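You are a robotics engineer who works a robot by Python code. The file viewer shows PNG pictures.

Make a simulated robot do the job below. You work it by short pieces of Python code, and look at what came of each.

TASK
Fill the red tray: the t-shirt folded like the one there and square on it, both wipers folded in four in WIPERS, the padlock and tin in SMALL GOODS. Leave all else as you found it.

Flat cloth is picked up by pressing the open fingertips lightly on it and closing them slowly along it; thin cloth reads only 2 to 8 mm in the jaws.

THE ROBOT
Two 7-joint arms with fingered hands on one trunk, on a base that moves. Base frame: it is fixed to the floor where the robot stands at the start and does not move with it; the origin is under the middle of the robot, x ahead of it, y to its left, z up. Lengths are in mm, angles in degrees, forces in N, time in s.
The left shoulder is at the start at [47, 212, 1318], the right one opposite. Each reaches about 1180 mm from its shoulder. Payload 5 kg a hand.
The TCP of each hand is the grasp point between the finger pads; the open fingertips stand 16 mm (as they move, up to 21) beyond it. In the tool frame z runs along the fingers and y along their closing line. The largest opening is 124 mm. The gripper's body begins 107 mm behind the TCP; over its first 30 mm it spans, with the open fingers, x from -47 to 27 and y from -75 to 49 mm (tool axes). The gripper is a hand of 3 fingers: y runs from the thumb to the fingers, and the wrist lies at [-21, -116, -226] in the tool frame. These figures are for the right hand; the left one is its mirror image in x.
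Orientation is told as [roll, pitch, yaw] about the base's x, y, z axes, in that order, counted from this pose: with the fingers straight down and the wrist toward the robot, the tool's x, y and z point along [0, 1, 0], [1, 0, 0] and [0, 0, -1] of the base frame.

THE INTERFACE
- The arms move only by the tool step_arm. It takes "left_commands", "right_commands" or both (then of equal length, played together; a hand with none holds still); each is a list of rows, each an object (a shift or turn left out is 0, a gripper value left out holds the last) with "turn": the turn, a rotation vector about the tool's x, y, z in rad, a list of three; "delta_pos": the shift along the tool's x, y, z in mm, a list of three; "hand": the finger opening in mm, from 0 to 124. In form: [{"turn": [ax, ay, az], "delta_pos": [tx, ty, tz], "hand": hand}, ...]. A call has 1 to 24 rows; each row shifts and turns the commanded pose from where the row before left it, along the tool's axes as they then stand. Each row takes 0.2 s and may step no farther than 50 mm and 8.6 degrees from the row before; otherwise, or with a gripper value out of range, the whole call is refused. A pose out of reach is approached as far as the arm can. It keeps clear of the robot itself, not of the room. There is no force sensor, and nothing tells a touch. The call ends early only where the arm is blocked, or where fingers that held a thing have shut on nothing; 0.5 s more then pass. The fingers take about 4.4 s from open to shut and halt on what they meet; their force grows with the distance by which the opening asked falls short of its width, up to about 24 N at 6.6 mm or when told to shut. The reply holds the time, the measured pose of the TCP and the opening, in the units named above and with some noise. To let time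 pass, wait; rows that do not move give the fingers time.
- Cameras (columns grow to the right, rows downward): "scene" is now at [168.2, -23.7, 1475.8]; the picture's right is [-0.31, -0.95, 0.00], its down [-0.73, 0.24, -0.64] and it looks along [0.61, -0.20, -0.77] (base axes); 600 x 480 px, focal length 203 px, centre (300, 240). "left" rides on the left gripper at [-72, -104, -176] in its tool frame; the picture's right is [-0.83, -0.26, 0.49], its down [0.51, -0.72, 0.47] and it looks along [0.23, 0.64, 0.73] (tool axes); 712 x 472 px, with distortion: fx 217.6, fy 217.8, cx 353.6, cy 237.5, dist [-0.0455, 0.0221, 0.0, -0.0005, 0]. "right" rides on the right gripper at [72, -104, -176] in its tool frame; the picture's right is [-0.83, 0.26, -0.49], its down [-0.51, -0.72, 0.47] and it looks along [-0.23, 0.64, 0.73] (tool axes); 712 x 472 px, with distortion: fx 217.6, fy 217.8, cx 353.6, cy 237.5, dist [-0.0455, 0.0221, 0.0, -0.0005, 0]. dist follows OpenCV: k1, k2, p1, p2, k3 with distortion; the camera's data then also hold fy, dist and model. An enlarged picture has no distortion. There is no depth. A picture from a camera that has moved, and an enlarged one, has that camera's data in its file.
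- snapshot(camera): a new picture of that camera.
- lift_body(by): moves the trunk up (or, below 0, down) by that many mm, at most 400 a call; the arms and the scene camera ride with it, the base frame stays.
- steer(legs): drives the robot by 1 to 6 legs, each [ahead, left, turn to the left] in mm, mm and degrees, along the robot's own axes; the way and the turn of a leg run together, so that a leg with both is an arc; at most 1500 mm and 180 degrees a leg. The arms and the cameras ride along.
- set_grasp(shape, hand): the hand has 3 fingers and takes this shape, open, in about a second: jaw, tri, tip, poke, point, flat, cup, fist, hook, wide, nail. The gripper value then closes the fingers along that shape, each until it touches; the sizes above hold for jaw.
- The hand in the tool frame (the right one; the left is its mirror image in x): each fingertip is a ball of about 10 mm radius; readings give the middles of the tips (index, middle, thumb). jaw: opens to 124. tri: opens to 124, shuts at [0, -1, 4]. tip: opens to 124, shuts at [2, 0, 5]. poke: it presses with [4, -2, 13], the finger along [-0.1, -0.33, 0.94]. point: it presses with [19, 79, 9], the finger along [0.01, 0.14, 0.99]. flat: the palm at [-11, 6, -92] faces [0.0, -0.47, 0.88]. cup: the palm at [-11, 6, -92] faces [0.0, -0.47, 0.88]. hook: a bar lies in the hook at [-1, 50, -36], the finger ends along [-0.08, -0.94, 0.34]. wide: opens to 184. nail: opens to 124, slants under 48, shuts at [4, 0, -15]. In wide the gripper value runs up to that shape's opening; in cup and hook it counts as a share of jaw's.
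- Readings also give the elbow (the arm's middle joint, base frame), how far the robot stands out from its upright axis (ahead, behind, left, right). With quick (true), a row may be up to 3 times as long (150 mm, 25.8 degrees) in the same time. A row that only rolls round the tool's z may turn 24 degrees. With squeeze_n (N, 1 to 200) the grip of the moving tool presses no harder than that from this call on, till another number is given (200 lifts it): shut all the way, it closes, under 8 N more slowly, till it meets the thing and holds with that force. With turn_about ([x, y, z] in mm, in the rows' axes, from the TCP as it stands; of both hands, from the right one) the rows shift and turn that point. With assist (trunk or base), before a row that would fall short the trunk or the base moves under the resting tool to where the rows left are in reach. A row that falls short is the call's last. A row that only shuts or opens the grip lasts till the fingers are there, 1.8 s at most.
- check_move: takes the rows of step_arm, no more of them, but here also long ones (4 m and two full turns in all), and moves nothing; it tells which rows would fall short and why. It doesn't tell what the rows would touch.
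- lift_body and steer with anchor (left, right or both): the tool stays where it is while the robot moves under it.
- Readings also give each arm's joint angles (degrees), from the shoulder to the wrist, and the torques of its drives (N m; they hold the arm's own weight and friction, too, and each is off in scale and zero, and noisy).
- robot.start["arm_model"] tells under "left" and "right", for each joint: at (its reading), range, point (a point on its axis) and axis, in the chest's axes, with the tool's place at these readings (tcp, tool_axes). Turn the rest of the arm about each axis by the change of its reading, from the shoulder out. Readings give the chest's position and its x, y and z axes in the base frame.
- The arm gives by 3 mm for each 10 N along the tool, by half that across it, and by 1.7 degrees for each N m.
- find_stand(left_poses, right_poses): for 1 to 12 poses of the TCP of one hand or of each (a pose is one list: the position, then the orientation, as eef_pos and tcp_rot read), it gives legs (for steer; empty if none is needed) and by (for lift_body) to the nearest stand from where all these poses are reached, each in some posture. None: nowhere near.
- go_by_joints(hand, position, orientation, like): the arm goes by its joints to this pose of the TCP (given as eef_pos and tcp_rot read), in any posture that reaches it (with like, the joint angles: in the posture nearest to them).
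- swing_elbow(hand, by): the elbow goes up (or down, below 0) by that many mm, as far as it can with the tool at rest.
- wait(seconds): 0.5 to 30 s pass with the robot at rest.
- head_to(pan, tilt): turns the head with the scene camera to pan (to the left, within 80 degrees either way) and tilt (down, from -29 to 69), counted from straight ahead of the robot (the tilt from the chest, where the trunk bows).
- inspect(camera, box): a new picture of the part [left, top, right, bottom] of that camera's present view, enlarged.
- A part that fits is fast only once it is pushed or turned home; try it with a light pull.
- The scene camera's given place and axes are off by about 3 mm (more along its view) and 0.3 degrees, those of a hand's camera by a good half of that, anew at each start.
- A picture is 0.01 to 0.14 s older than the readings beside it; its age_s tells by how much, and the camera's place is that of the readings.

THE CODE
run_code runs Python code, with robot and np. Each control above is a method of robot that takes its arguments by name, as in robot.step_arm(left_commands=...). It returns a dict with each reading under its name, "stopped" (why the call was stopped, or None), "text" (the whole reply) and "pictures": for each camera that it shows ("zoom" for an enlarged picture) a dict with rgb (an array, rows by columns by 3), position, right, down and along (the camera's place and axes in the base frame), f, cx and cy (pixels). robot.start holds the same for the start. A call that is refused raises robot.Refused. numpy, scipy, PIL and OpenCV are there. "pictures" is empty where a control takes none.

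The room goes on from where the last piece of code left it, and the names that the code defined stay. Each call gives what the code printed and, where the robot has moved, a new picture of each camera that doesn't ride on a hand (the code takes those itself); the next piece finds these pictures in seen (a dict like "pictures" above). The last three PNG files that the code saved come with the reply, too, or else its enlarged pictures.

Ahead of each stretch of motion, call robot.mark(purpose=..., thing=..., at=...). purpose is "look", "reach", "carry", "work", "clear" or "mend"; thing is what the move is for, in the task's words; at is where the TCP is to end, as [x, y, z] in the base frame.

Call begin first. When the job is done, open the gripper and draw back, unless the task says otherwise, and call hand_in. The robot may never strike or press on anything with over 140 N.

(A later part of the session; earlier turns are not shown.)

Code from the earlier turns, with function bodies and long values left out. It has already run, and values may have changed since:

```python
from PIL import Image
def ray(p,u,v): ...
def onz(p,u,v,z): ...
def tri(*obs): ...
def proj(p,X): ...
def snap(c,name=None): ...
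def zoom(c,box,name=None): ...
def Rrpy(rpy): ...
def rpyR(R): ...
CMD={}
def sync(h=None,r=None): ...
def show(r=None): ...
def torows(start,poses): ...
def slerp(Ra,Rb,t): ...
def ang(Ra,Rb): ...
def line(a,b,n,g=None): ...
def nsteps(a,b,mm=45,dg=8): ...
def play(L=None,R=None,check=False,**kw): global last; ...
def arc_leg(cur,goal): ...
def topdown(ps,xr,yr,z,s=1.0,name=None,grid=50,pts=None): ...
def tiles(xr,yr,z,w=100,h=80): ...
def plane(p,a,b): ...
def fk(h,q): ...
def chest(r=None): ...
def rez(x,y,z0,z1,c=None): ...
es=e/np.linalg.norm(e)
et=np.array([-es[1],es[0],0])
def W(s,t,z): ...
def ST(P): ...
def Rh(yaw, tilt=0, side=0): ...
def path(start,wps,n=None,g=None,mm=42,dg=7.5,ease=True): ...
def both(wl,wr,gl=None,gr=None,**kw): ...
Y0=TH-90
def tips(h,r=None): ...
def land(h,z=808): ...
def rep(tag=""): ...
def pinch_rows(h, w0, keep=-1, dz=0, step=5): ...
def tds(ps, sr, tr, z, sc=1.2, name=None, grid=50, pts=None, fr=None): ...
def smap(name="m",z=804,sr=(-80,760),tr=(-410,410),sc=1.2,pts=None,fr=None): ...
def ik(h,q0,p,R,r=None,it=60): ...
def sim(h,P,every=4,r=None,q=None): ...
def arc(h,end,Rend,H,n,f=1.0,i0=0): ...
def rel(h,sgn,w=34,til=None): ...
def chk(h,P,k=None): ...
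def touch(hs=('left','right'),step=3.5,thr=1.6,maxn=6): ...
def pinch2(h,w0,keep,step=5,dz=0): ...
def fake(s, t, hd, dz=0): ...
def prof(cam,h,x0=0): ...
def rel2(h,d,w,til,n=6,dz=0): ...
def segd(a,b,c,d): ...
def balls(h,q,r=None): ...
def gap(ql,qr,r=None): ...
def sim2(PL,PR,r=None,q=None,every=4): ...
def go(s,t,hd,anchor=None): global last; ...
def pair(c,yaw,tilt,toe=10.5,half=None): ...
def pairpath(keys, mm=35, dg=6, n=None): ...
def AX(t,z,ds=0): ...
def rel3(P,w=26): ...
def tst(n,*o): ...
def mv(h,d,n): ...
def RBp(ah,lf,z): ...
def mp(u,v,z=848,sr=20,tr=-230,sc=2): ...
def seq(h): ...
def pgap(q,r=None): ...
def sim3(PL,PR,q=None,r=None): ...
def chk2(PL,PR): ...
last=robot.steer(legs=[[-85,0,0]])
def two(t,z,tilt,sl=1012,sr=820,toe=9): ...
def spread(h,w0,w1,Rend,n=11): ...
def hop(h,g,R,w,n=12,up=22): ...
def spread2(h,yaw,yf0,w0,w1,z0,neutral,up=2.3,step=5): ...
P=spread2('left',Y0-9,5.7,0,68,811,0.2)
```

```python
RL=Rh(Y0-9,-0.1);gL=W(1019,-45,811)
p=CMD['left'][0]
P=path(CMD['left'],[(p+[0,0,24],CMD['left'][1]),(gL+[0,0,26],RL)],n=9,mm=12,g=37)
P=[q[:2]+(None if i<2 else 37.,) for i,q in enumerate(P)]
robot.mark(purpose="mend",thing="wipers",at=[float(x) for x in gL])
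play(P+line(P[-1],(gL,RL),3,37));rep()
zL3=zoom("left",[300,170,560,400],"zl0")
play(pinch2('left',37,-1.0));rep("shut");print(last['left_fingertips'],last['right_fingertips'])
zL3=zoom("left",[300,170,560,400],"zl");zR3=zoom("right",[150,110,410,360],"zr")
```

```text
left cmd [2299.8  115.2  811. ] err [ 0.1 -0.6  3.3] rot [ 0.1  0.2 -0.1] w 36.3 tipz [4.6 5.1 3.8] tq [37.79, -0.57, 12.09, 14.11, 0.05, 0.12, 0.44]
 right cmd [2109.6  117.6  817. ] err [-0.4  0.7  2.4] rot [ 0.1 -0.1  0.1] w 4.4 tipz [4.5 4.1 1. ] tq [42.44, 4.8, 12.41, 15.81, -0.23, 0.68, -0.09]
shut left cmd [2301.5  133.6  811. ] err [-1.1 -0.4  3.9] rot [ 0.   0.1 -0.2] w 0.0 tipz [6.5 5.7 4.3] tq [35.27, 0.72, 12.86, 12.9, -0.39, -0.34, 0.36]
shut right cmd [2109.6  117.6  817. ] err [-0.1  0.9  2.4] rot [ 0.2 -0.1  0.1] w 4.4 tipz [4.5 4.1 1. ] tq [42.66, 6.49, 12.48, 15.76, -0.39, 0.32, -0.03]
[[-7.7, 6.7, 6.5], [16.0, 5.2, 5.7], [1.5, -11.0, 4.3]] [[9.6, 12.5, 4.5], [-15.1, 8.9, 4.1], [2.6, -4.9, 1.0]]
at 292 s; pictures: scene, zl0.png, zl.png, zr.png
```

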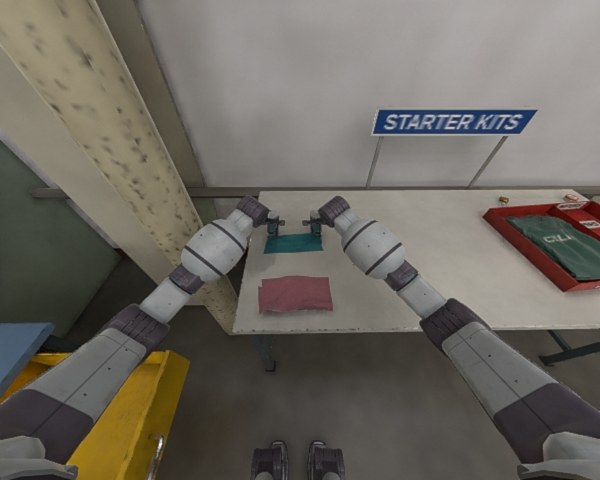

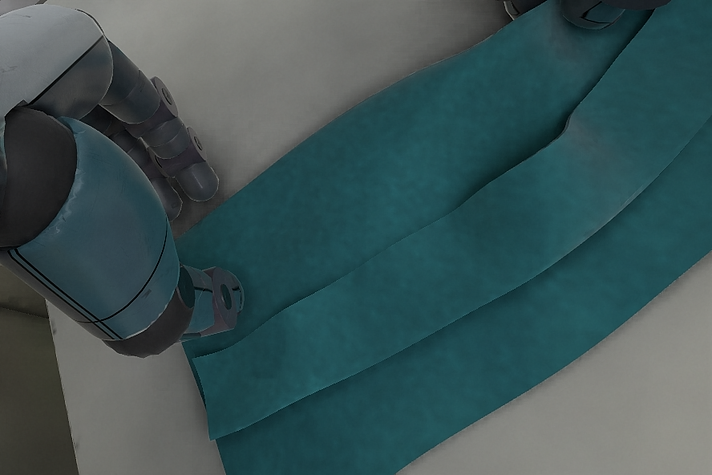

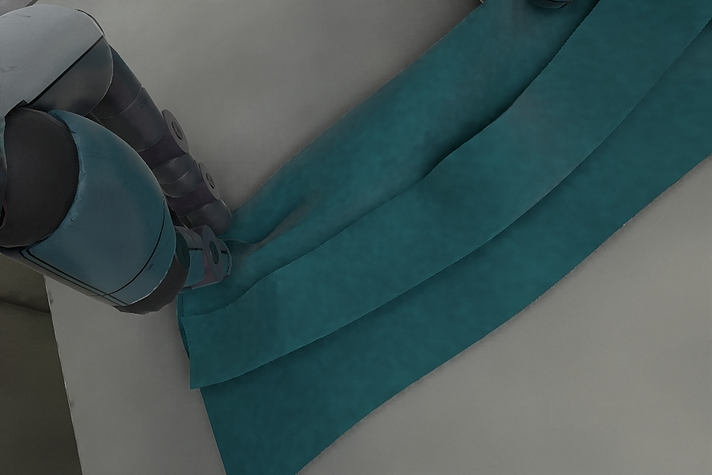

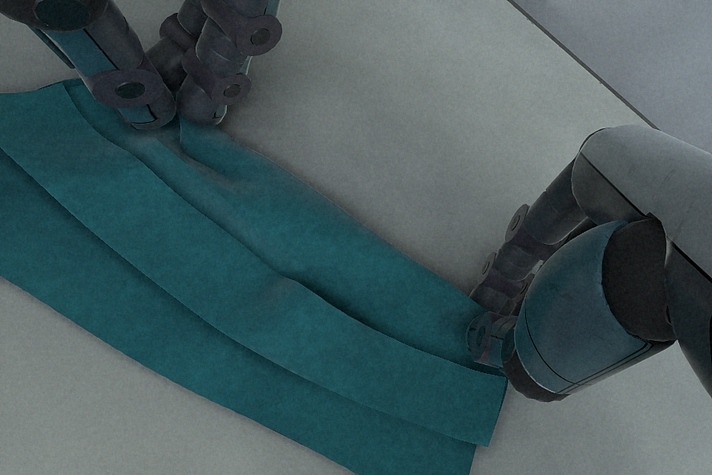

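```python
ps=snap('scene','s');pl=snap('left','l');pr=snap('right','r')
```

```text
at 292 s; pictures: s.png, l.png, r.png
```

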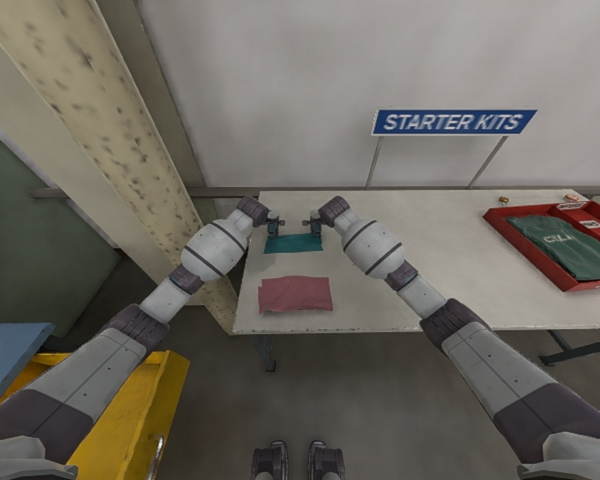

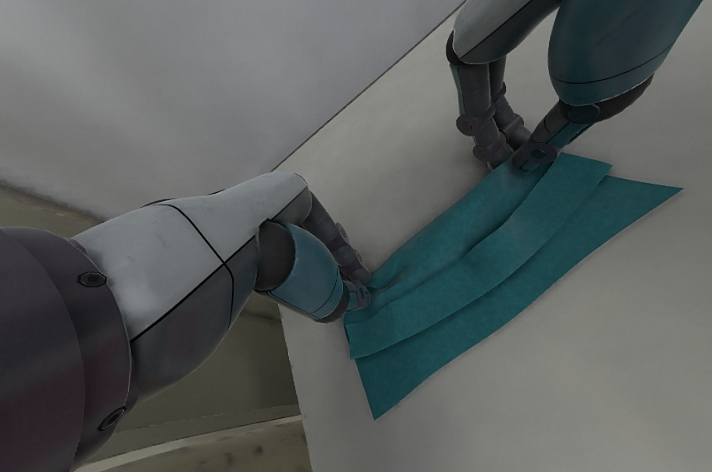

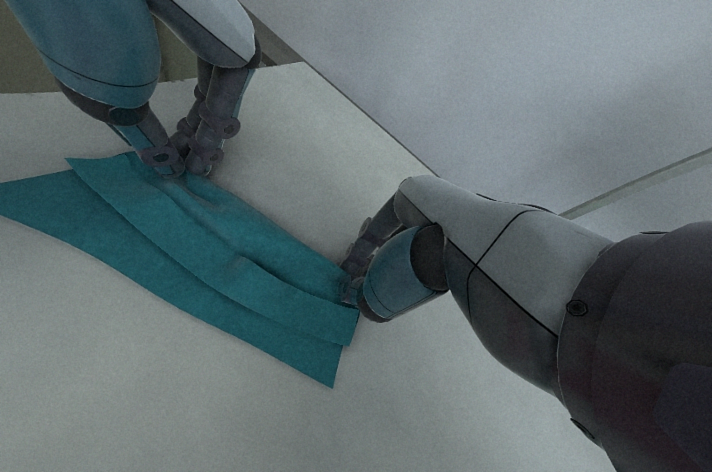

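```python
robot.mark(purpose="work",thing="blue wiper",at=list(W(1018,-20,958)))
L=line(CMD['left'],(W(1020.5,-26,843),Rh(Y0-9,3)),4)
R=line(CMD['right'],(W(831,-27.5,849),Rh(Y0+9,3)),4)
play(L,R);rep()
print(last['left_fingertips'],last['right_fingertips'])
pl=snap('left','l');pr=snap('right','r');zoom('scene',[240,190,360,286],'z')
```

```text
left cmd [2300.1  134.3  843. ] err [-1.4 -0.7 -0.2] rot [-0.2  0.1  0.2] w 0.0 tipz [6.4 5.2 4.3] tq [40.74, -0.66, 14.83, 17.67, -0.12, 0.65, 0.57]
 right cmd [2111.1  120.4  849. ] err [ 0.1  0.9 -1. ] rot [-0.2  0.3  0.2] w 4.1 tipz [4.5 3.  1. ] tq [47.62, 5.01, 14.58, 17.84, -0.37, 1.5, 0.15]
[[-7.6, 5.7, 6.4], [15.9, 4.3, 5.2], [1.5, -11.0, 4.3]] [[9.6, 12.5, 4.5], [-14.4, 8.5, 3.0], [2.6, -4.9, 1.0]]
at 294 s; pictures: scene, l.png, r.png, z.png
```

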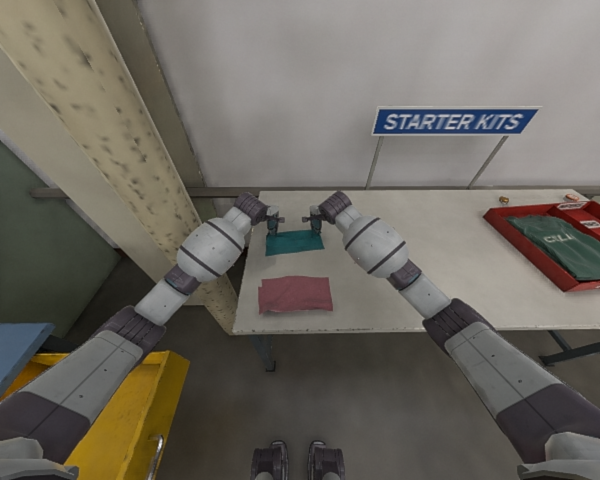

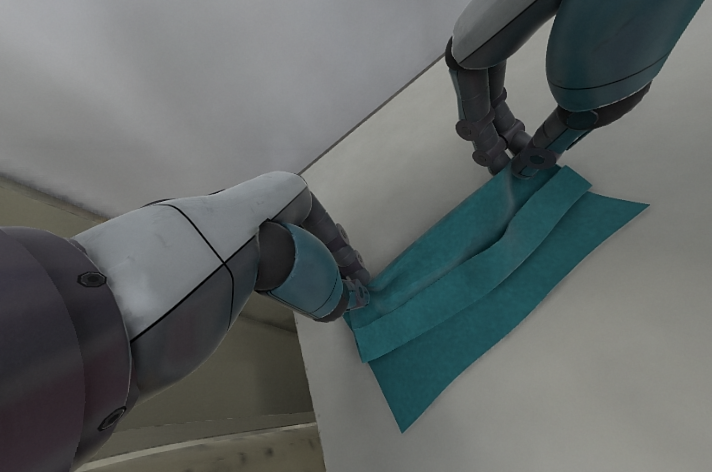

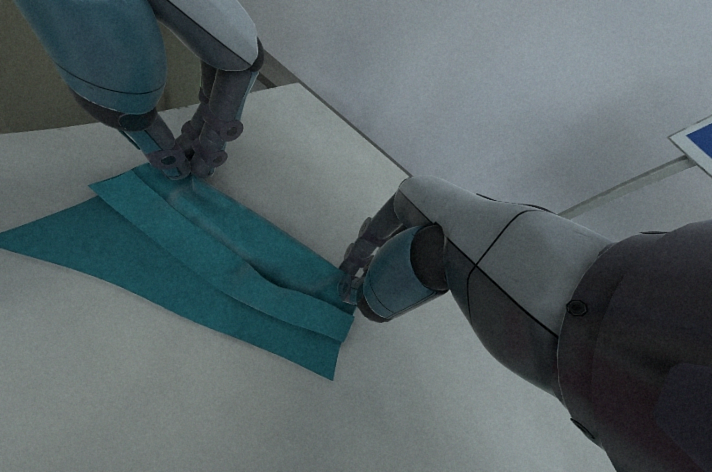

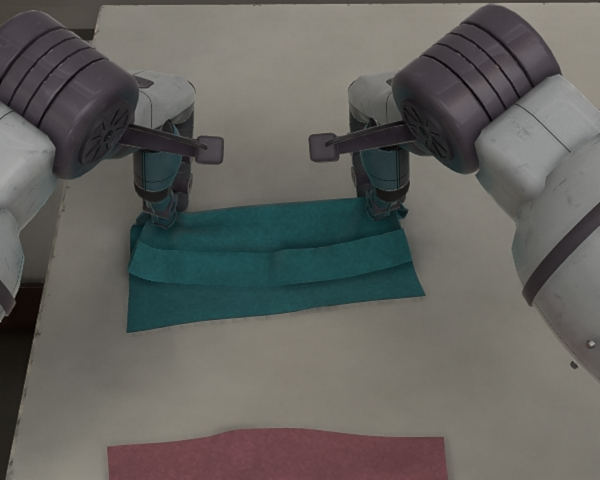

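```python
L,R=both([(W(1019,-20,900),Rh(Y0-9,8)),(W(1019,-22,962),Rh(Y0-9,12))],[(W(832,-22,906),Rh(Y0+9,8)),(W(832,-24,968),Rh(Y0+9,12))],mm=22)
play(L,R);rep()
print(last['left_fingertips'],last['right_fingertips'])
pl=snap('left','l');pr=snap('right','r');zoom('scene',[240,175,360,271],'z')
```

```text
left cmd [2298.3  138.2  962. ] err [-0.3 -0.4 -0.8] rot [-0.2 -0.  -0. ] w 0.0 tipz [5.5 5.2 4.3] tq [39.45, 0.42, 15.33, 16.8, -0.28, 1.09, 0.55]
 right cmd [2111.8  124.   968. ] err [-0.1  0.5 -1.5] rot [0.  0.3 0.2] w 4.1 tipz [4.5 3.  1. ] tq [46.0, 5.66, 15.09, 16.34, -0.51, 1.61, 0.1]
[[-7.8, 6.1, 5.5], [15.9, 4.3, 5.2], [1.5, -11.0, 4.3]] [[9.6, 12.5, 4.5], [-14.4, 8.5, 3.0], [2.6, -4.9, 1.0]]
at 297 s; pictures: scene, l.png, r.png, z.png
```

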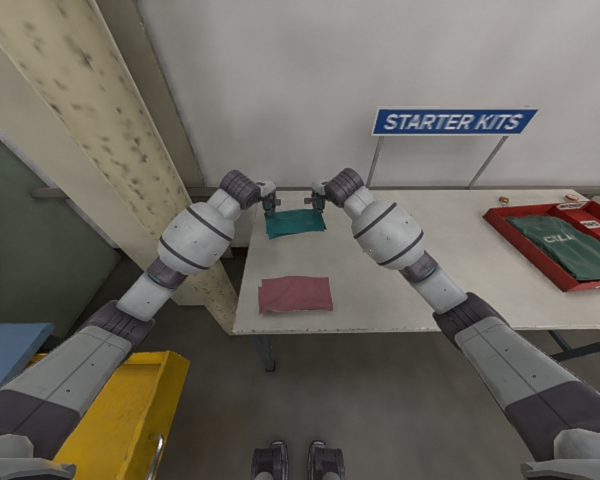

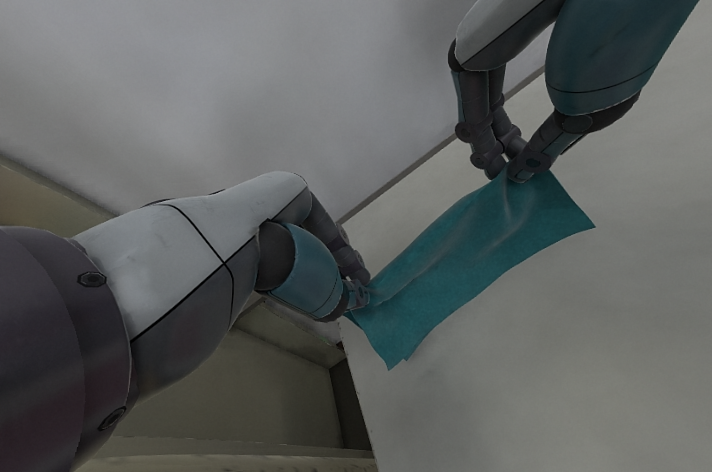

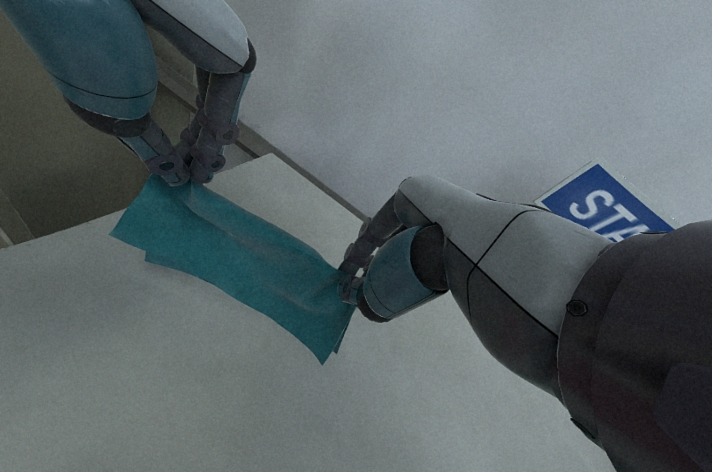

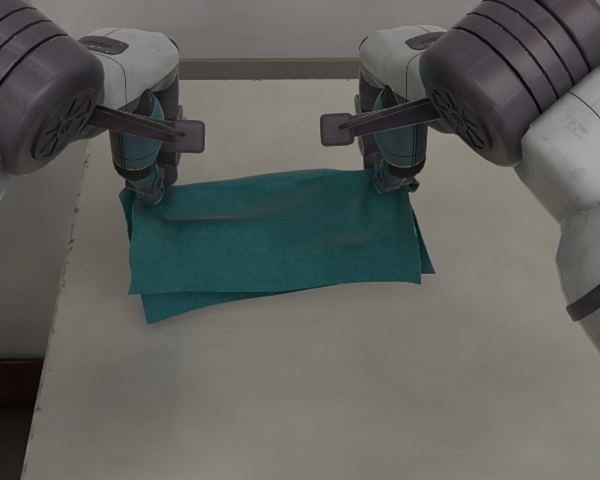

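```python
pz=zoom('scene',[240,175,360,271])
tst("front L",(pl,388,370),(pr,110,234),(pz,128,293))
tst("front R",(pl,595,227),(pr,322,365),(pz,421,284))
tst("back L",(pl,407,361),(pr,145,260),(pz,147,324))
tst("back R",(pr,337,353),(pz,435,273))
tst("top L",(pr,151,177),(pz,128,184))
for h in ('left','right'): print(h,[ (np.round(ST(p)),round(p[2])) for p in tips(h)])
```

```text
front L [1047.4   25.5] z 873.6 [0.8, 1.4, 0.8]
front R [803.2  22.5] z 880.3 [1.6, 3.1, 2.9]
back L [1040.2    2.3] z 809.3 [1.6, 1.5, 0.9]
back R [785.8  -9.7] z 860.3 [3.3, 3.3]
top L [1037.    -6.3] z 952.8 [7.9, 7.9]
left [(array([1010.,  -28.]), 957), (array([1034.,  -30.]), 957), (array([1022.,  -13.]), 955)]
right [(array([843., -35.]), 965), (array([819., -35.]), 965), (array([834., -18.]), 965)]
at 297 s; pictures: 718_zoom.png
```

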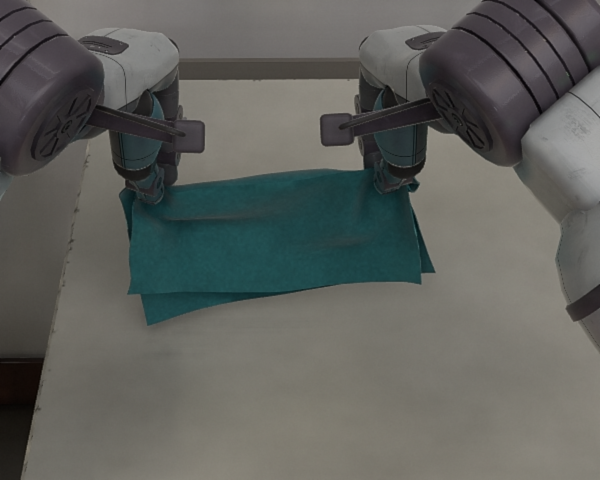

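```python
z1=zoom('scene',[306,198,334,236],'z1');z2=zoom('left',[450,110,620,250],'z2');z3=zoom('right',[280,230,400,380],'z3')
```

```text
at 297 s; pictures: z1.png, z2.png, z3.png
```

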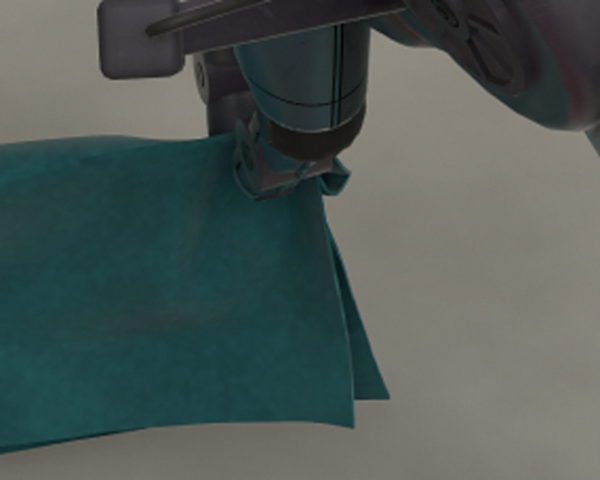

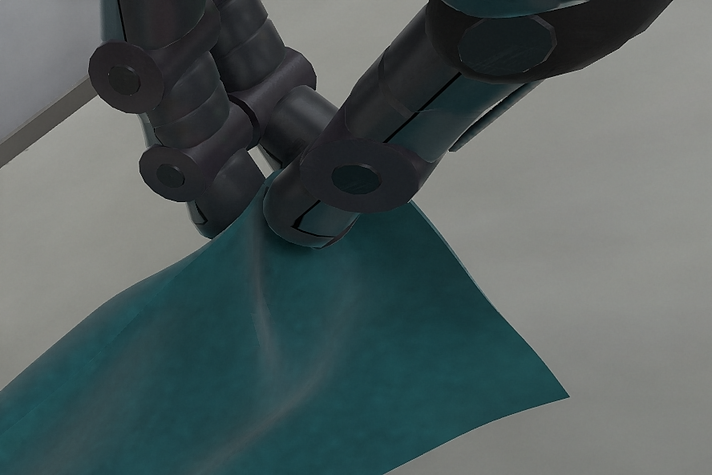

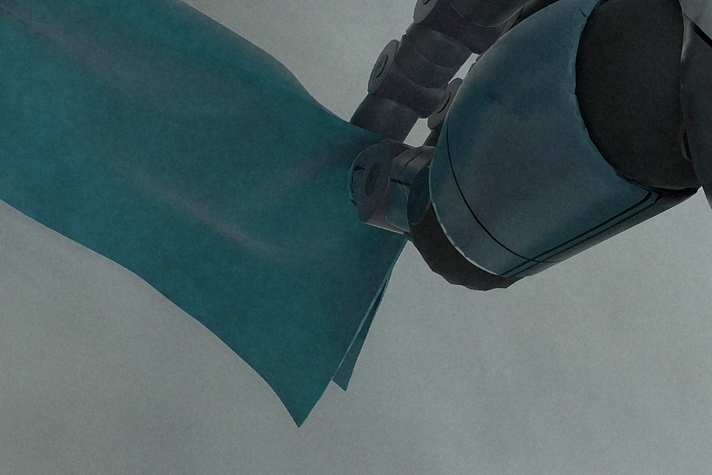

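```python
robot.mark(purpose="work",thing="blue wiper",at=list(W(1019,-96,820)))
L,R=both([(W(1019,-30,930),Rh(Y0-9,6)),(W(1019,-44,898),Rh(Y0-9,1))],[(W(832,-27,934),Rh(Y0+9,6)),(W(832,-40,900),Rh(Y0+9,1))],mm=14)
print(chk2(L,R))
play(L,R);rep()
pl=snap('left','l');pr=snap('right','r');pz=zoom('scene',[240,185,360,281],'z')
```

```text
True
 left cmd [2299.8  116.2  898. ] err [-0.5 -0.6 -0.6] rot [-0.1 -0.1 -0. ] w 0.0 tipz [5.9 5.2 4.3] tq [42.48, -0.86, 15.2, 17.35, -0.27, 0.86, 0.6]
 right cmd [2112.9  108.   900. ] err [ 0.7  0.5 -0.7] rot [ 0.2 -0.   0.3] w 4.1 tipz [4.5 3.  1. ] tq [49.08, 4.48, 15.03, 17.48, -0.5, 1.54, 0.09]
at 299 s; pictures: scene, l.png, r.png, z.png
```

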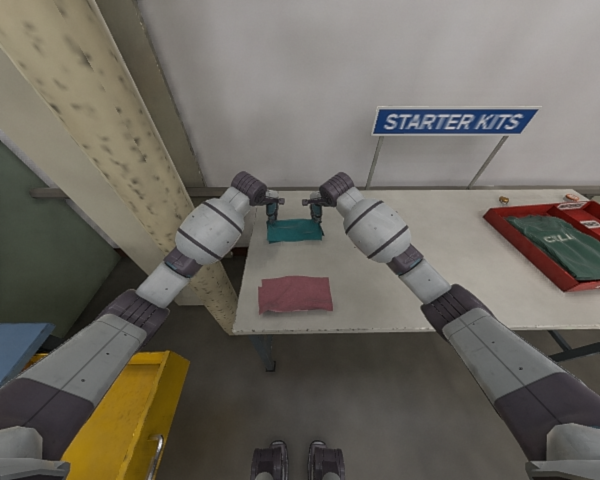

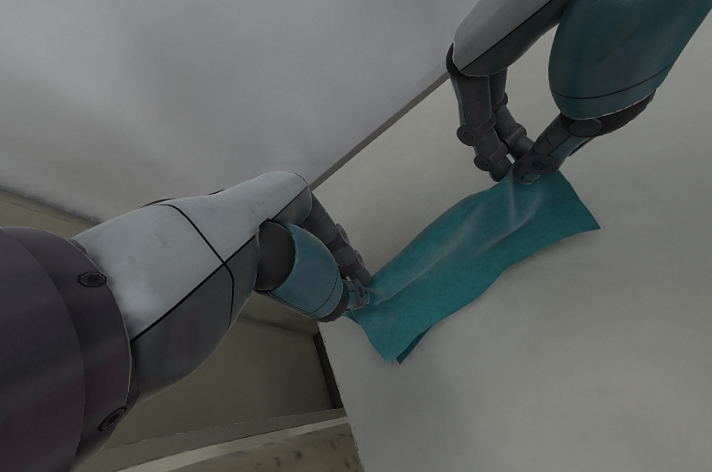

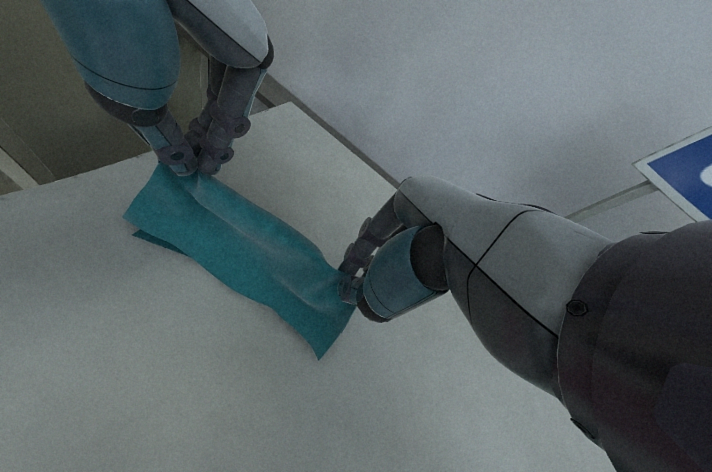

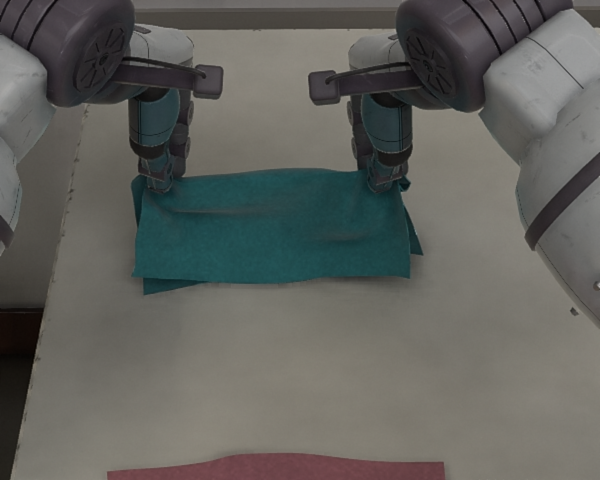

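```python
tst("front L",(pl,385,362),(pr,123,216),(pz,133,276))
tst("front R",(pl,599,229),(pr,319,360),(pz,410,278))
tst("back L",(pl,401,363),(pr,132,235),(pz,143,295))
print("back R",ST(onz(pz,423,255,802)))
print("mid",ST(onz(pz,275,283,802)))
```

```text
front L [1052.1    8.8] z 814.5 [1.4, 2.5, 1.2]
front R [806.6  18.6] z 820.8 [1.8, 3.5, 3.1]
back L [1043.7   13.2] z 792.7 [2.8, 2.1, 1.4]
back R [792.2 -23.8]
mid [927.1   8.8]
at 299 s; pictures: none, as the robot has not moved
```

```python
L,R=both([(W(1020,-52,892),Rh(Y0-7,1)),(W(1021,-68,875),Rh(Y0-5,1)),(W(1022,-84,850),Rh(Y0-3,1)),(W(1022,-91,834),Rh(Y0-2,1))],
         [(W(835,-72,898),Rh(Y0+11,1)),(W(836,-98,879),Rh(Y0+13,1)),(W(837,-114,855),Rh(Y0+15,1)),(W(837,-120,839),Rh(Y0+16,1))],mm=14)
print(len(L),chk2(L,R))
play(L,R);rep()
pl=snap('left','l');pr=snap('right','r');pz=zoom('scene',[240,185,360,281],'z')
```

```text
9 True
 left cmd [2305.8   69.5  834. ] err [-0.5 -0.6 -0.2] rot [ 0.2 -0.4  0.2] w 0.0 tipz [5.9 5.2 4.3] tq [44.78, -1.79, 13.65, 18.6, -0.27, 0.73, 0.6]
 right cmd [2123.1   28.5  839. ] err [ 0.7  0.  -1.1] rot [-0.2  0.1  0.1] w 4.1 tipz [4.5 3.  1. ] tq [54.23, 2.17, 12.9, 19.16, -0.12, 1.65, 0.11]
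at 301 s; pictures: scene, l.png, r.png, z.png
```

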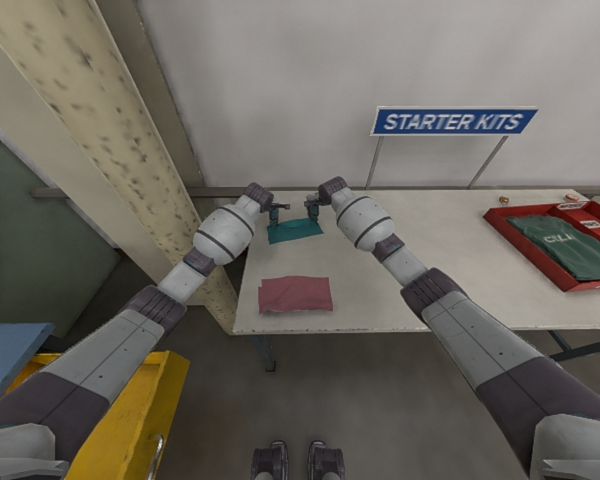

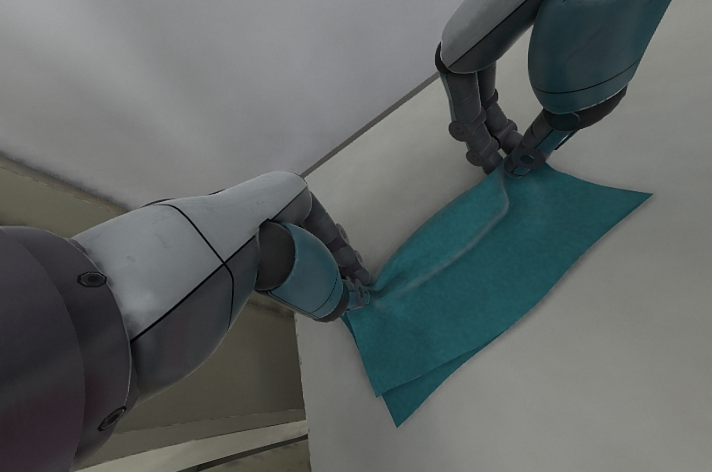

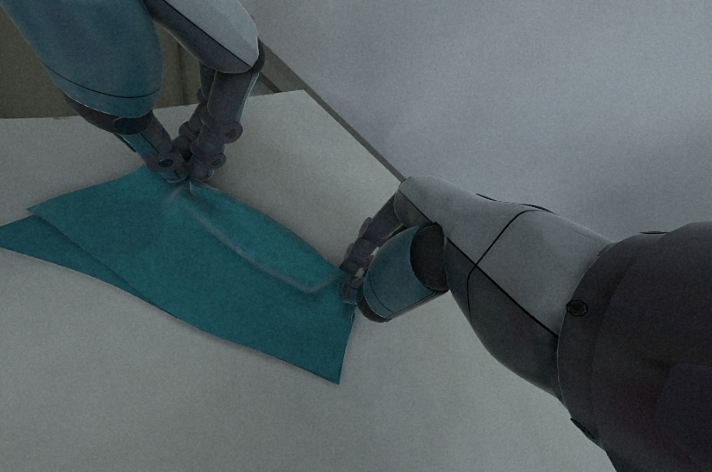

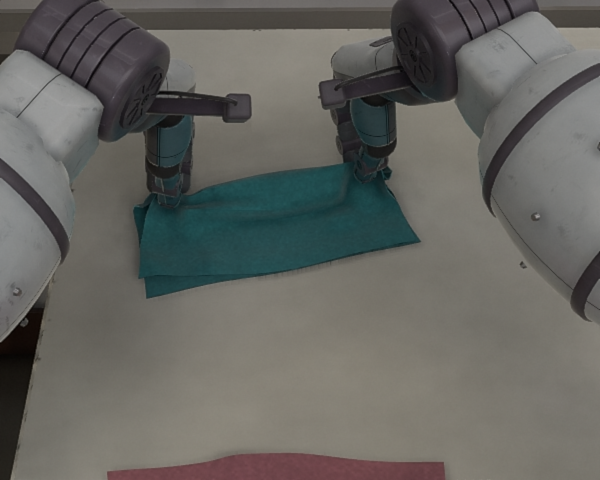

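```python
print(ST(onz(pz,139,276,805)),ST(onz(pz,147,298,802)),ST(onz(pz,420,242,804)))
L,R=both([(W(1019,-80,830),Rh(Y0-2,0.5)),(W(1016,-72,821),Rh(Y0-2,0.3))],[(W(836,-120,831),Rh(Y0+16,0.8)),(W(835,-120,824),Rh(Y0+16,0.7))],mm=7)
play(L,R);rep()
pl=snap('left','l');pr=snap('right','r');pz=zoom('scene',[240,185,360,281],'z')
```

```text
[1048.4    1.8] [1039.5   25.1] [793.9 -38.4]
 left cmd [2298.6   88.1  821. ] err [-0.2  0.  -0.1] rot [ 0.2 -0.1  0.2] w 0.0 tipz [5.9 5.2 4.3] tq [44.38, -1.84, 13.54, 18.8, -0.31, 0.53, 0.66]
 right cmd [2121.1   28.4  824. ] err [-0.   0.4 -0.7] rot [-0.   0.1 -0. ] w 4.1 tipz [4.5 3.  1. ] tq [50.99, 1.53, 11.23, 16.99, -0.02, 1.03, 0.03]
at 303 s; pictures: scene, l.png, r.png, z.png
```

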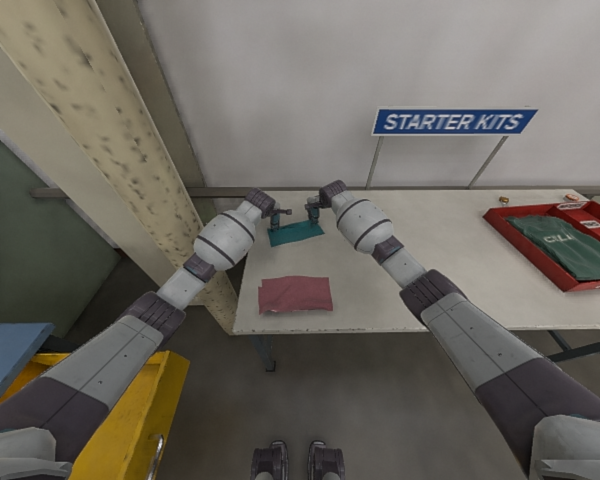

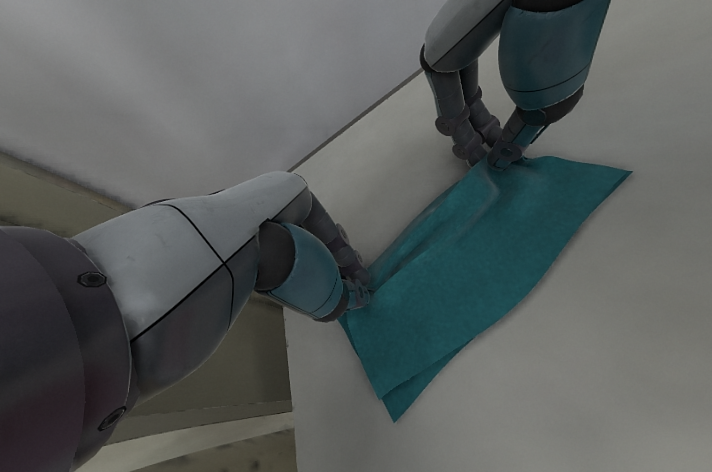

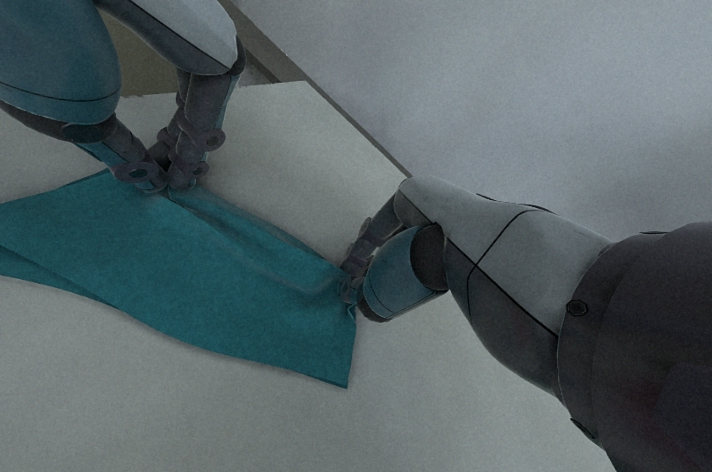

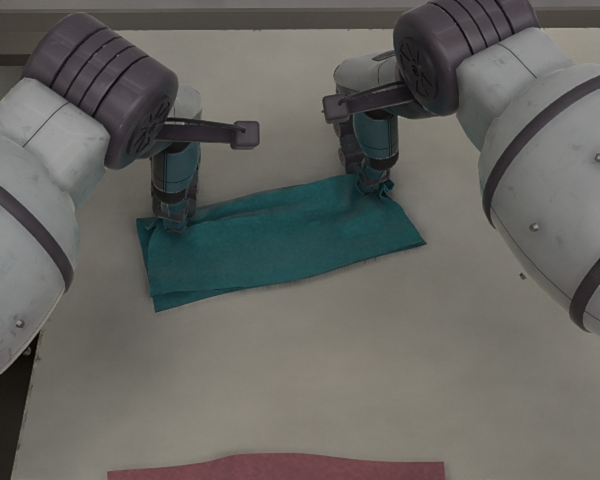

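```python
def open_rows(h,w1,keep,w0=4,step=5.5,dz=0):
    p,R=CMD[h];y=R[:,1].copy();y[2]=0;y/=np.linalg.norm(y);out=[]
    ws=list(np.arange(12,w1+0.1,step))
    for i,w in enumerate(ws):
        wl=ws[i-1] if i else w0   # the fingers lag a row
        out.append((p-y*keep*(wl-w0)/2+[0,0,dz*(wl-w0)/(w1-w0)],R,float(w)))
    out.append((p-y*keep*(ws[-1]-w0)/2+[0,0,dz],R,float(ws[-1])))
    return out
robot.mark(purpose="clear",thing="blue wiper",at=list(W(1016,-75,890)))
L=open_rows('left',34,-0.3,0,dz=-2);R=open_rows('right',34,-1,4,dz=-1)
L+=path(L[-1][:2],[(L[-1][0]+[0,0,25]-et*4,L[-1][1]),(L[-1][0]+[0,0,75],L[-1][1])],n=5,mm=22,g=50.)
R+=path(R[-1][:2],[(R[-1][0]+[0,0,25]-et*8,R[-1][1]),(R[-1][0]+[0,0,75]-es*10,R[-1][1])],n=5,mm=22,g=50.)
play(L,R);rep()
pl=snap('left','l');pr=snap('right','r');pz=zoom('scene',[240,185,360,281],'z')
```

```text
left cmd [2298.7   83.   894. ] err [-0.3 -0.8 -0.2] rot [ 0.2 -0.1  0.2] w 50.3 tipz [5.2 3.5 2.8] tq [44.93, -2.46, 14.19, 16.83, -0.3, 0.67, 0.58]
 right cmd [2116.2   13.6  898. ] err [ 0.2  0.6 -0.3] rot [-0.   0.2 -0. ] w 48.8 tipz [4.4 4.6 3.6] tq [56.87, 3.05, 13.8, 17.8, 0.03, 1.52, 0.1]
at 307 s; pictures: scene, l.png, r.png, z.png
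```

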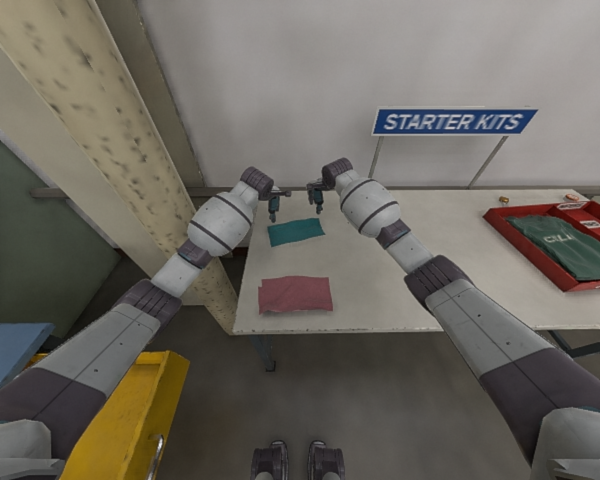

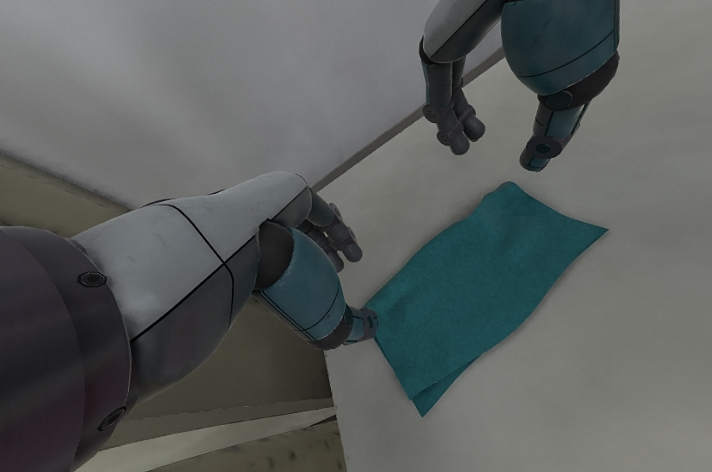

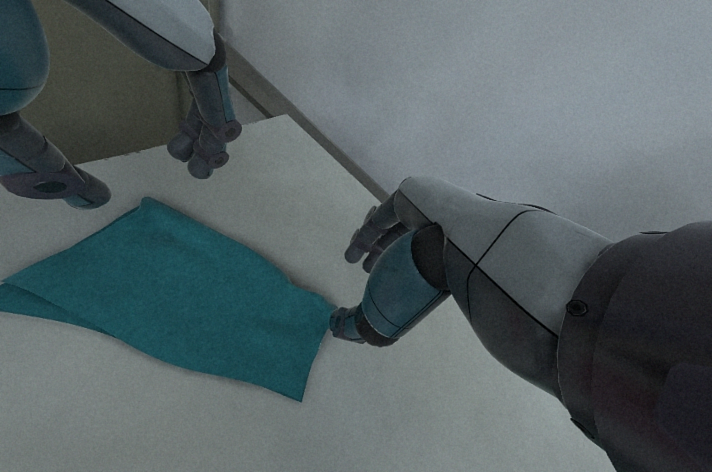

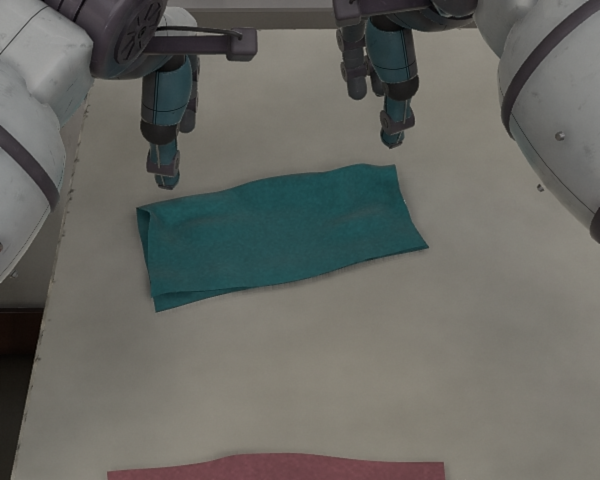

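```python
T=smap("m",805,(740,1120),(-200,380),1.7)
tds([pl],(740,1120),(-200,380),805,1.7,"ml")
pp=zoom('scene',[250,260,340,332],'zp')
```

```text
at 307 s; pictures: m.png, ml.png, zp.png
```

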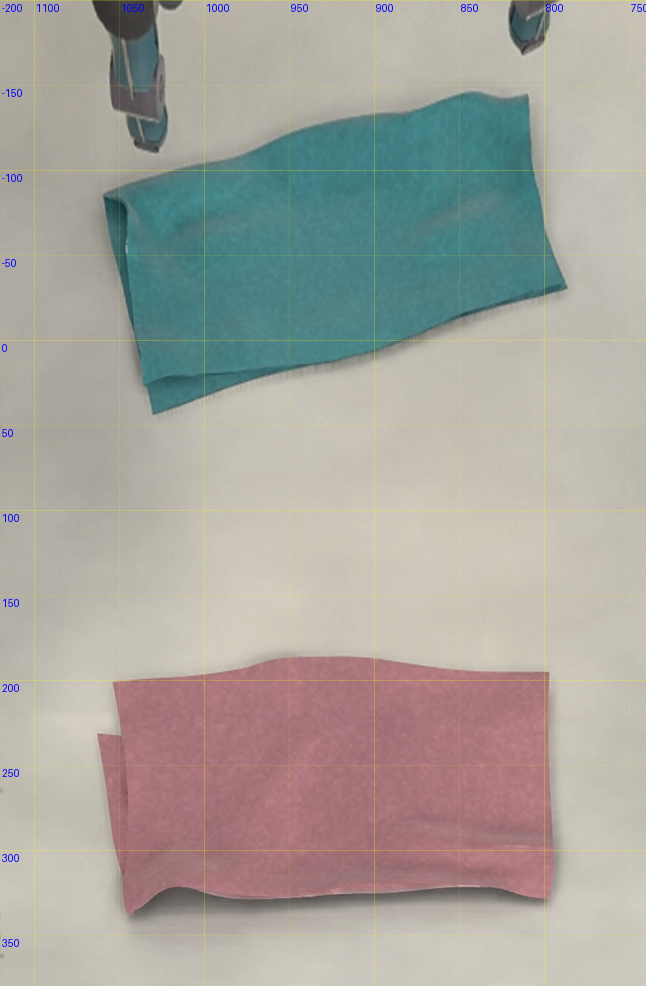

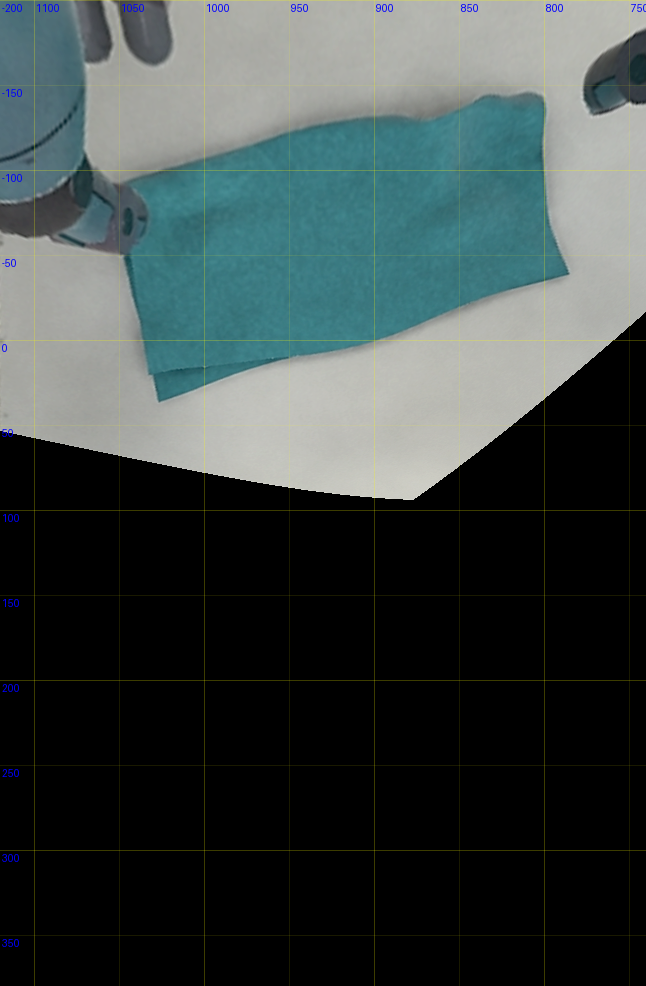

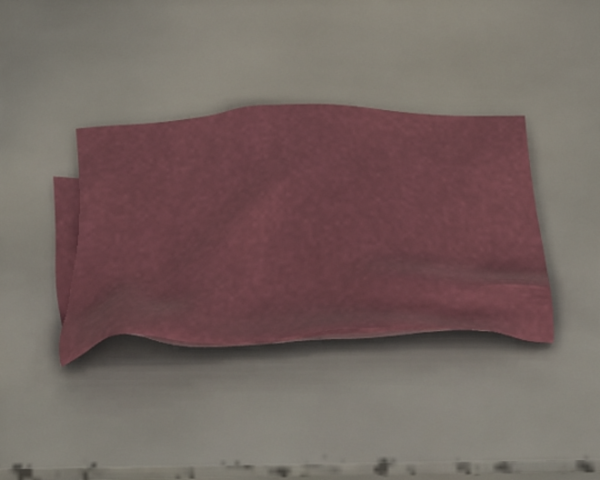

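```python
YB=Y0-90+14.3;YP=Y0+90+1.5
gB=W(919,-62,835);gP=W(922,254,840)
L=path(CMD['left'],[(W(975,-70,895),Rh(Y0-35,0.3)),(gB+[0,0,25],Rh(YB+3,0.2)),(gB,Rh(YB,0.2))],n=18,g=46.)
R=path(CMD['right'],[(W(815,30,905),Rh(Y0+35,0.7)),(W(870,220,900),Rh(Y0+75,0.7)),(gP+[0,0,22],Rh(YP-2,0.7)),(gP,Rh(YP,0.7))],n=18,g=46.)
sim2(L,R,every=2);sim3(L,R);print(chk2(L,R))
```

```text
0 e 0 0 [ 62.  21. -38.  85.  22. -76.  31.] [ 69.  19. -42.  74.  34. -67.  15.] elb z 1004.0 1042.0 gap (48, 6, 6)
2 e 0 0 [ 62.  22. -39.  85.  28. -73.  22.] [ 64.  25. -42.  85.  39. -69.  12.] elb z 1010.0 1025.0 gap (74, 6, 6)
4 e 0 0 [ 63.  23. -39.  84.  35. -71.  13.] [ 61.  29. -41.  94.  43. -71.   9.] elb z 1016.0 1016.0 gap (108, 8, 8)
6 e 0 0 [ 64.  23. -40.  82.  42. -69.   4.] [ 57.  33. -42. 102.  48. -71.   4.] elb z 1023.0 1012.0 gap (106, 6, 8)
8 e 0 0 [ 66.  22. -41.  80.  48. -68.  -6.] [ 55.  37. -42. 108.  54. -70.  -3.] elb z 1029.0 1013.0 gap (106, 6, 8)
10 e 0 0 [ 67.  21. -42.  77.  54. -68. -16.] [ 54.  39. -44. 113.  60. -71. -10.] elb z 1035.0 1013.0 gap (114, 6, 8)
12 e 0 0 [ 68.  20. -43.  73.  60. -68. -26.] [ 53.  39. -46. 116.  65. -71. -17.] elb z 1041.0 1013.0 gap (131, 6, 8)
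14 e 0 0 [ 70.  18. -44.  68.  65. -70. -37.] [ 54.  37. -49. 117.  68. -72. -24.] elb z 1046.0 1006.0 gap (146, 3, 8)
16 e 0 0 [ 71.  16. -44.  62.  70. -71. -49.] [ 54.  34. -53. 113.  70. -72. -33.] elb z 1049.0 993.0 gap (143, 3, 8)
17 e 0 0 [ 70.  16. -44.  61.  70. -71. -51.] [ 53.  34. -53. 112.  70. -72. -36.] elb z 1047.0 989.0 gap (145, 3, 8)
rows 18 arm gap (48, 6, 6) pillar 113 ik err 0 end q [ 70.  16. -44.  61.  70. -71. -51.] [ 53.  34. -53. 112.  70. -72. -36.]
True
at 307 s; pictures: scene
```

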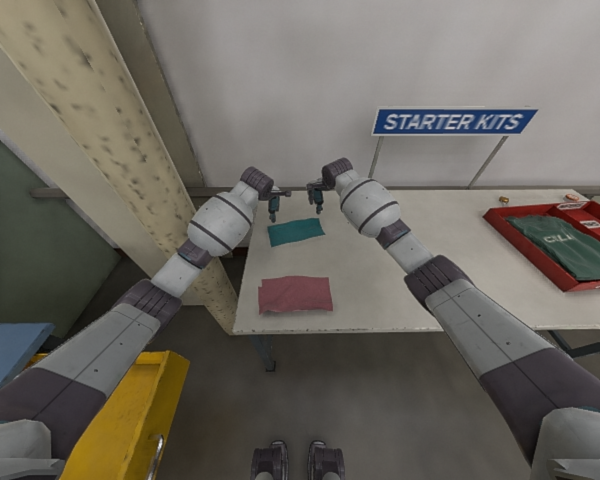

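```python
robot.mark(purpose="reach",thing="wipers",at=list(W(919,-62,812)))
play(L,R);rep()
pl=snap('left','l');pr=snap('right','r')
a=tds([pl],(760,1100),(-190,80),805,1.8,"ml",pts=land('left',805))
b=tds([pr],(760,1100),(130,400),805,1.8,"mr",pts=land('right',805))
Image.fromarray(np.vstack([np.array(Image.open('ml.png')),np.array(Image.open('mr.png'))])).save('m.png')
Image.fromarray(pl['rgb']).save('l.png');Image.fromarray(pr['rgb']).save('r.png');Image.open('m.png').save('m2.png')
```

```text
left cmd [2201.1   91.7  835. ] err [-0.9 -0.6  0.4] rot [ 0.  -0.2 -0.2] w 45.1 tipz [5.6 5.1 2.9] tq [49.66, -3.31, 13.25, 17.08, 1.18, 0.24, 0.62]
 right cmd [2183.5  407.2  840. ] err [-0.2  0.3 -0.1] rot [-0.   0.2 -0.1] w 45.1 tipz [4.5 5.  4.2] tq [35.34, 8.67, 15.45, 16.28, 0.8, 1.27, 0.02]
at 311 s; pictures: scene, l.png, r.png, m2.png
```

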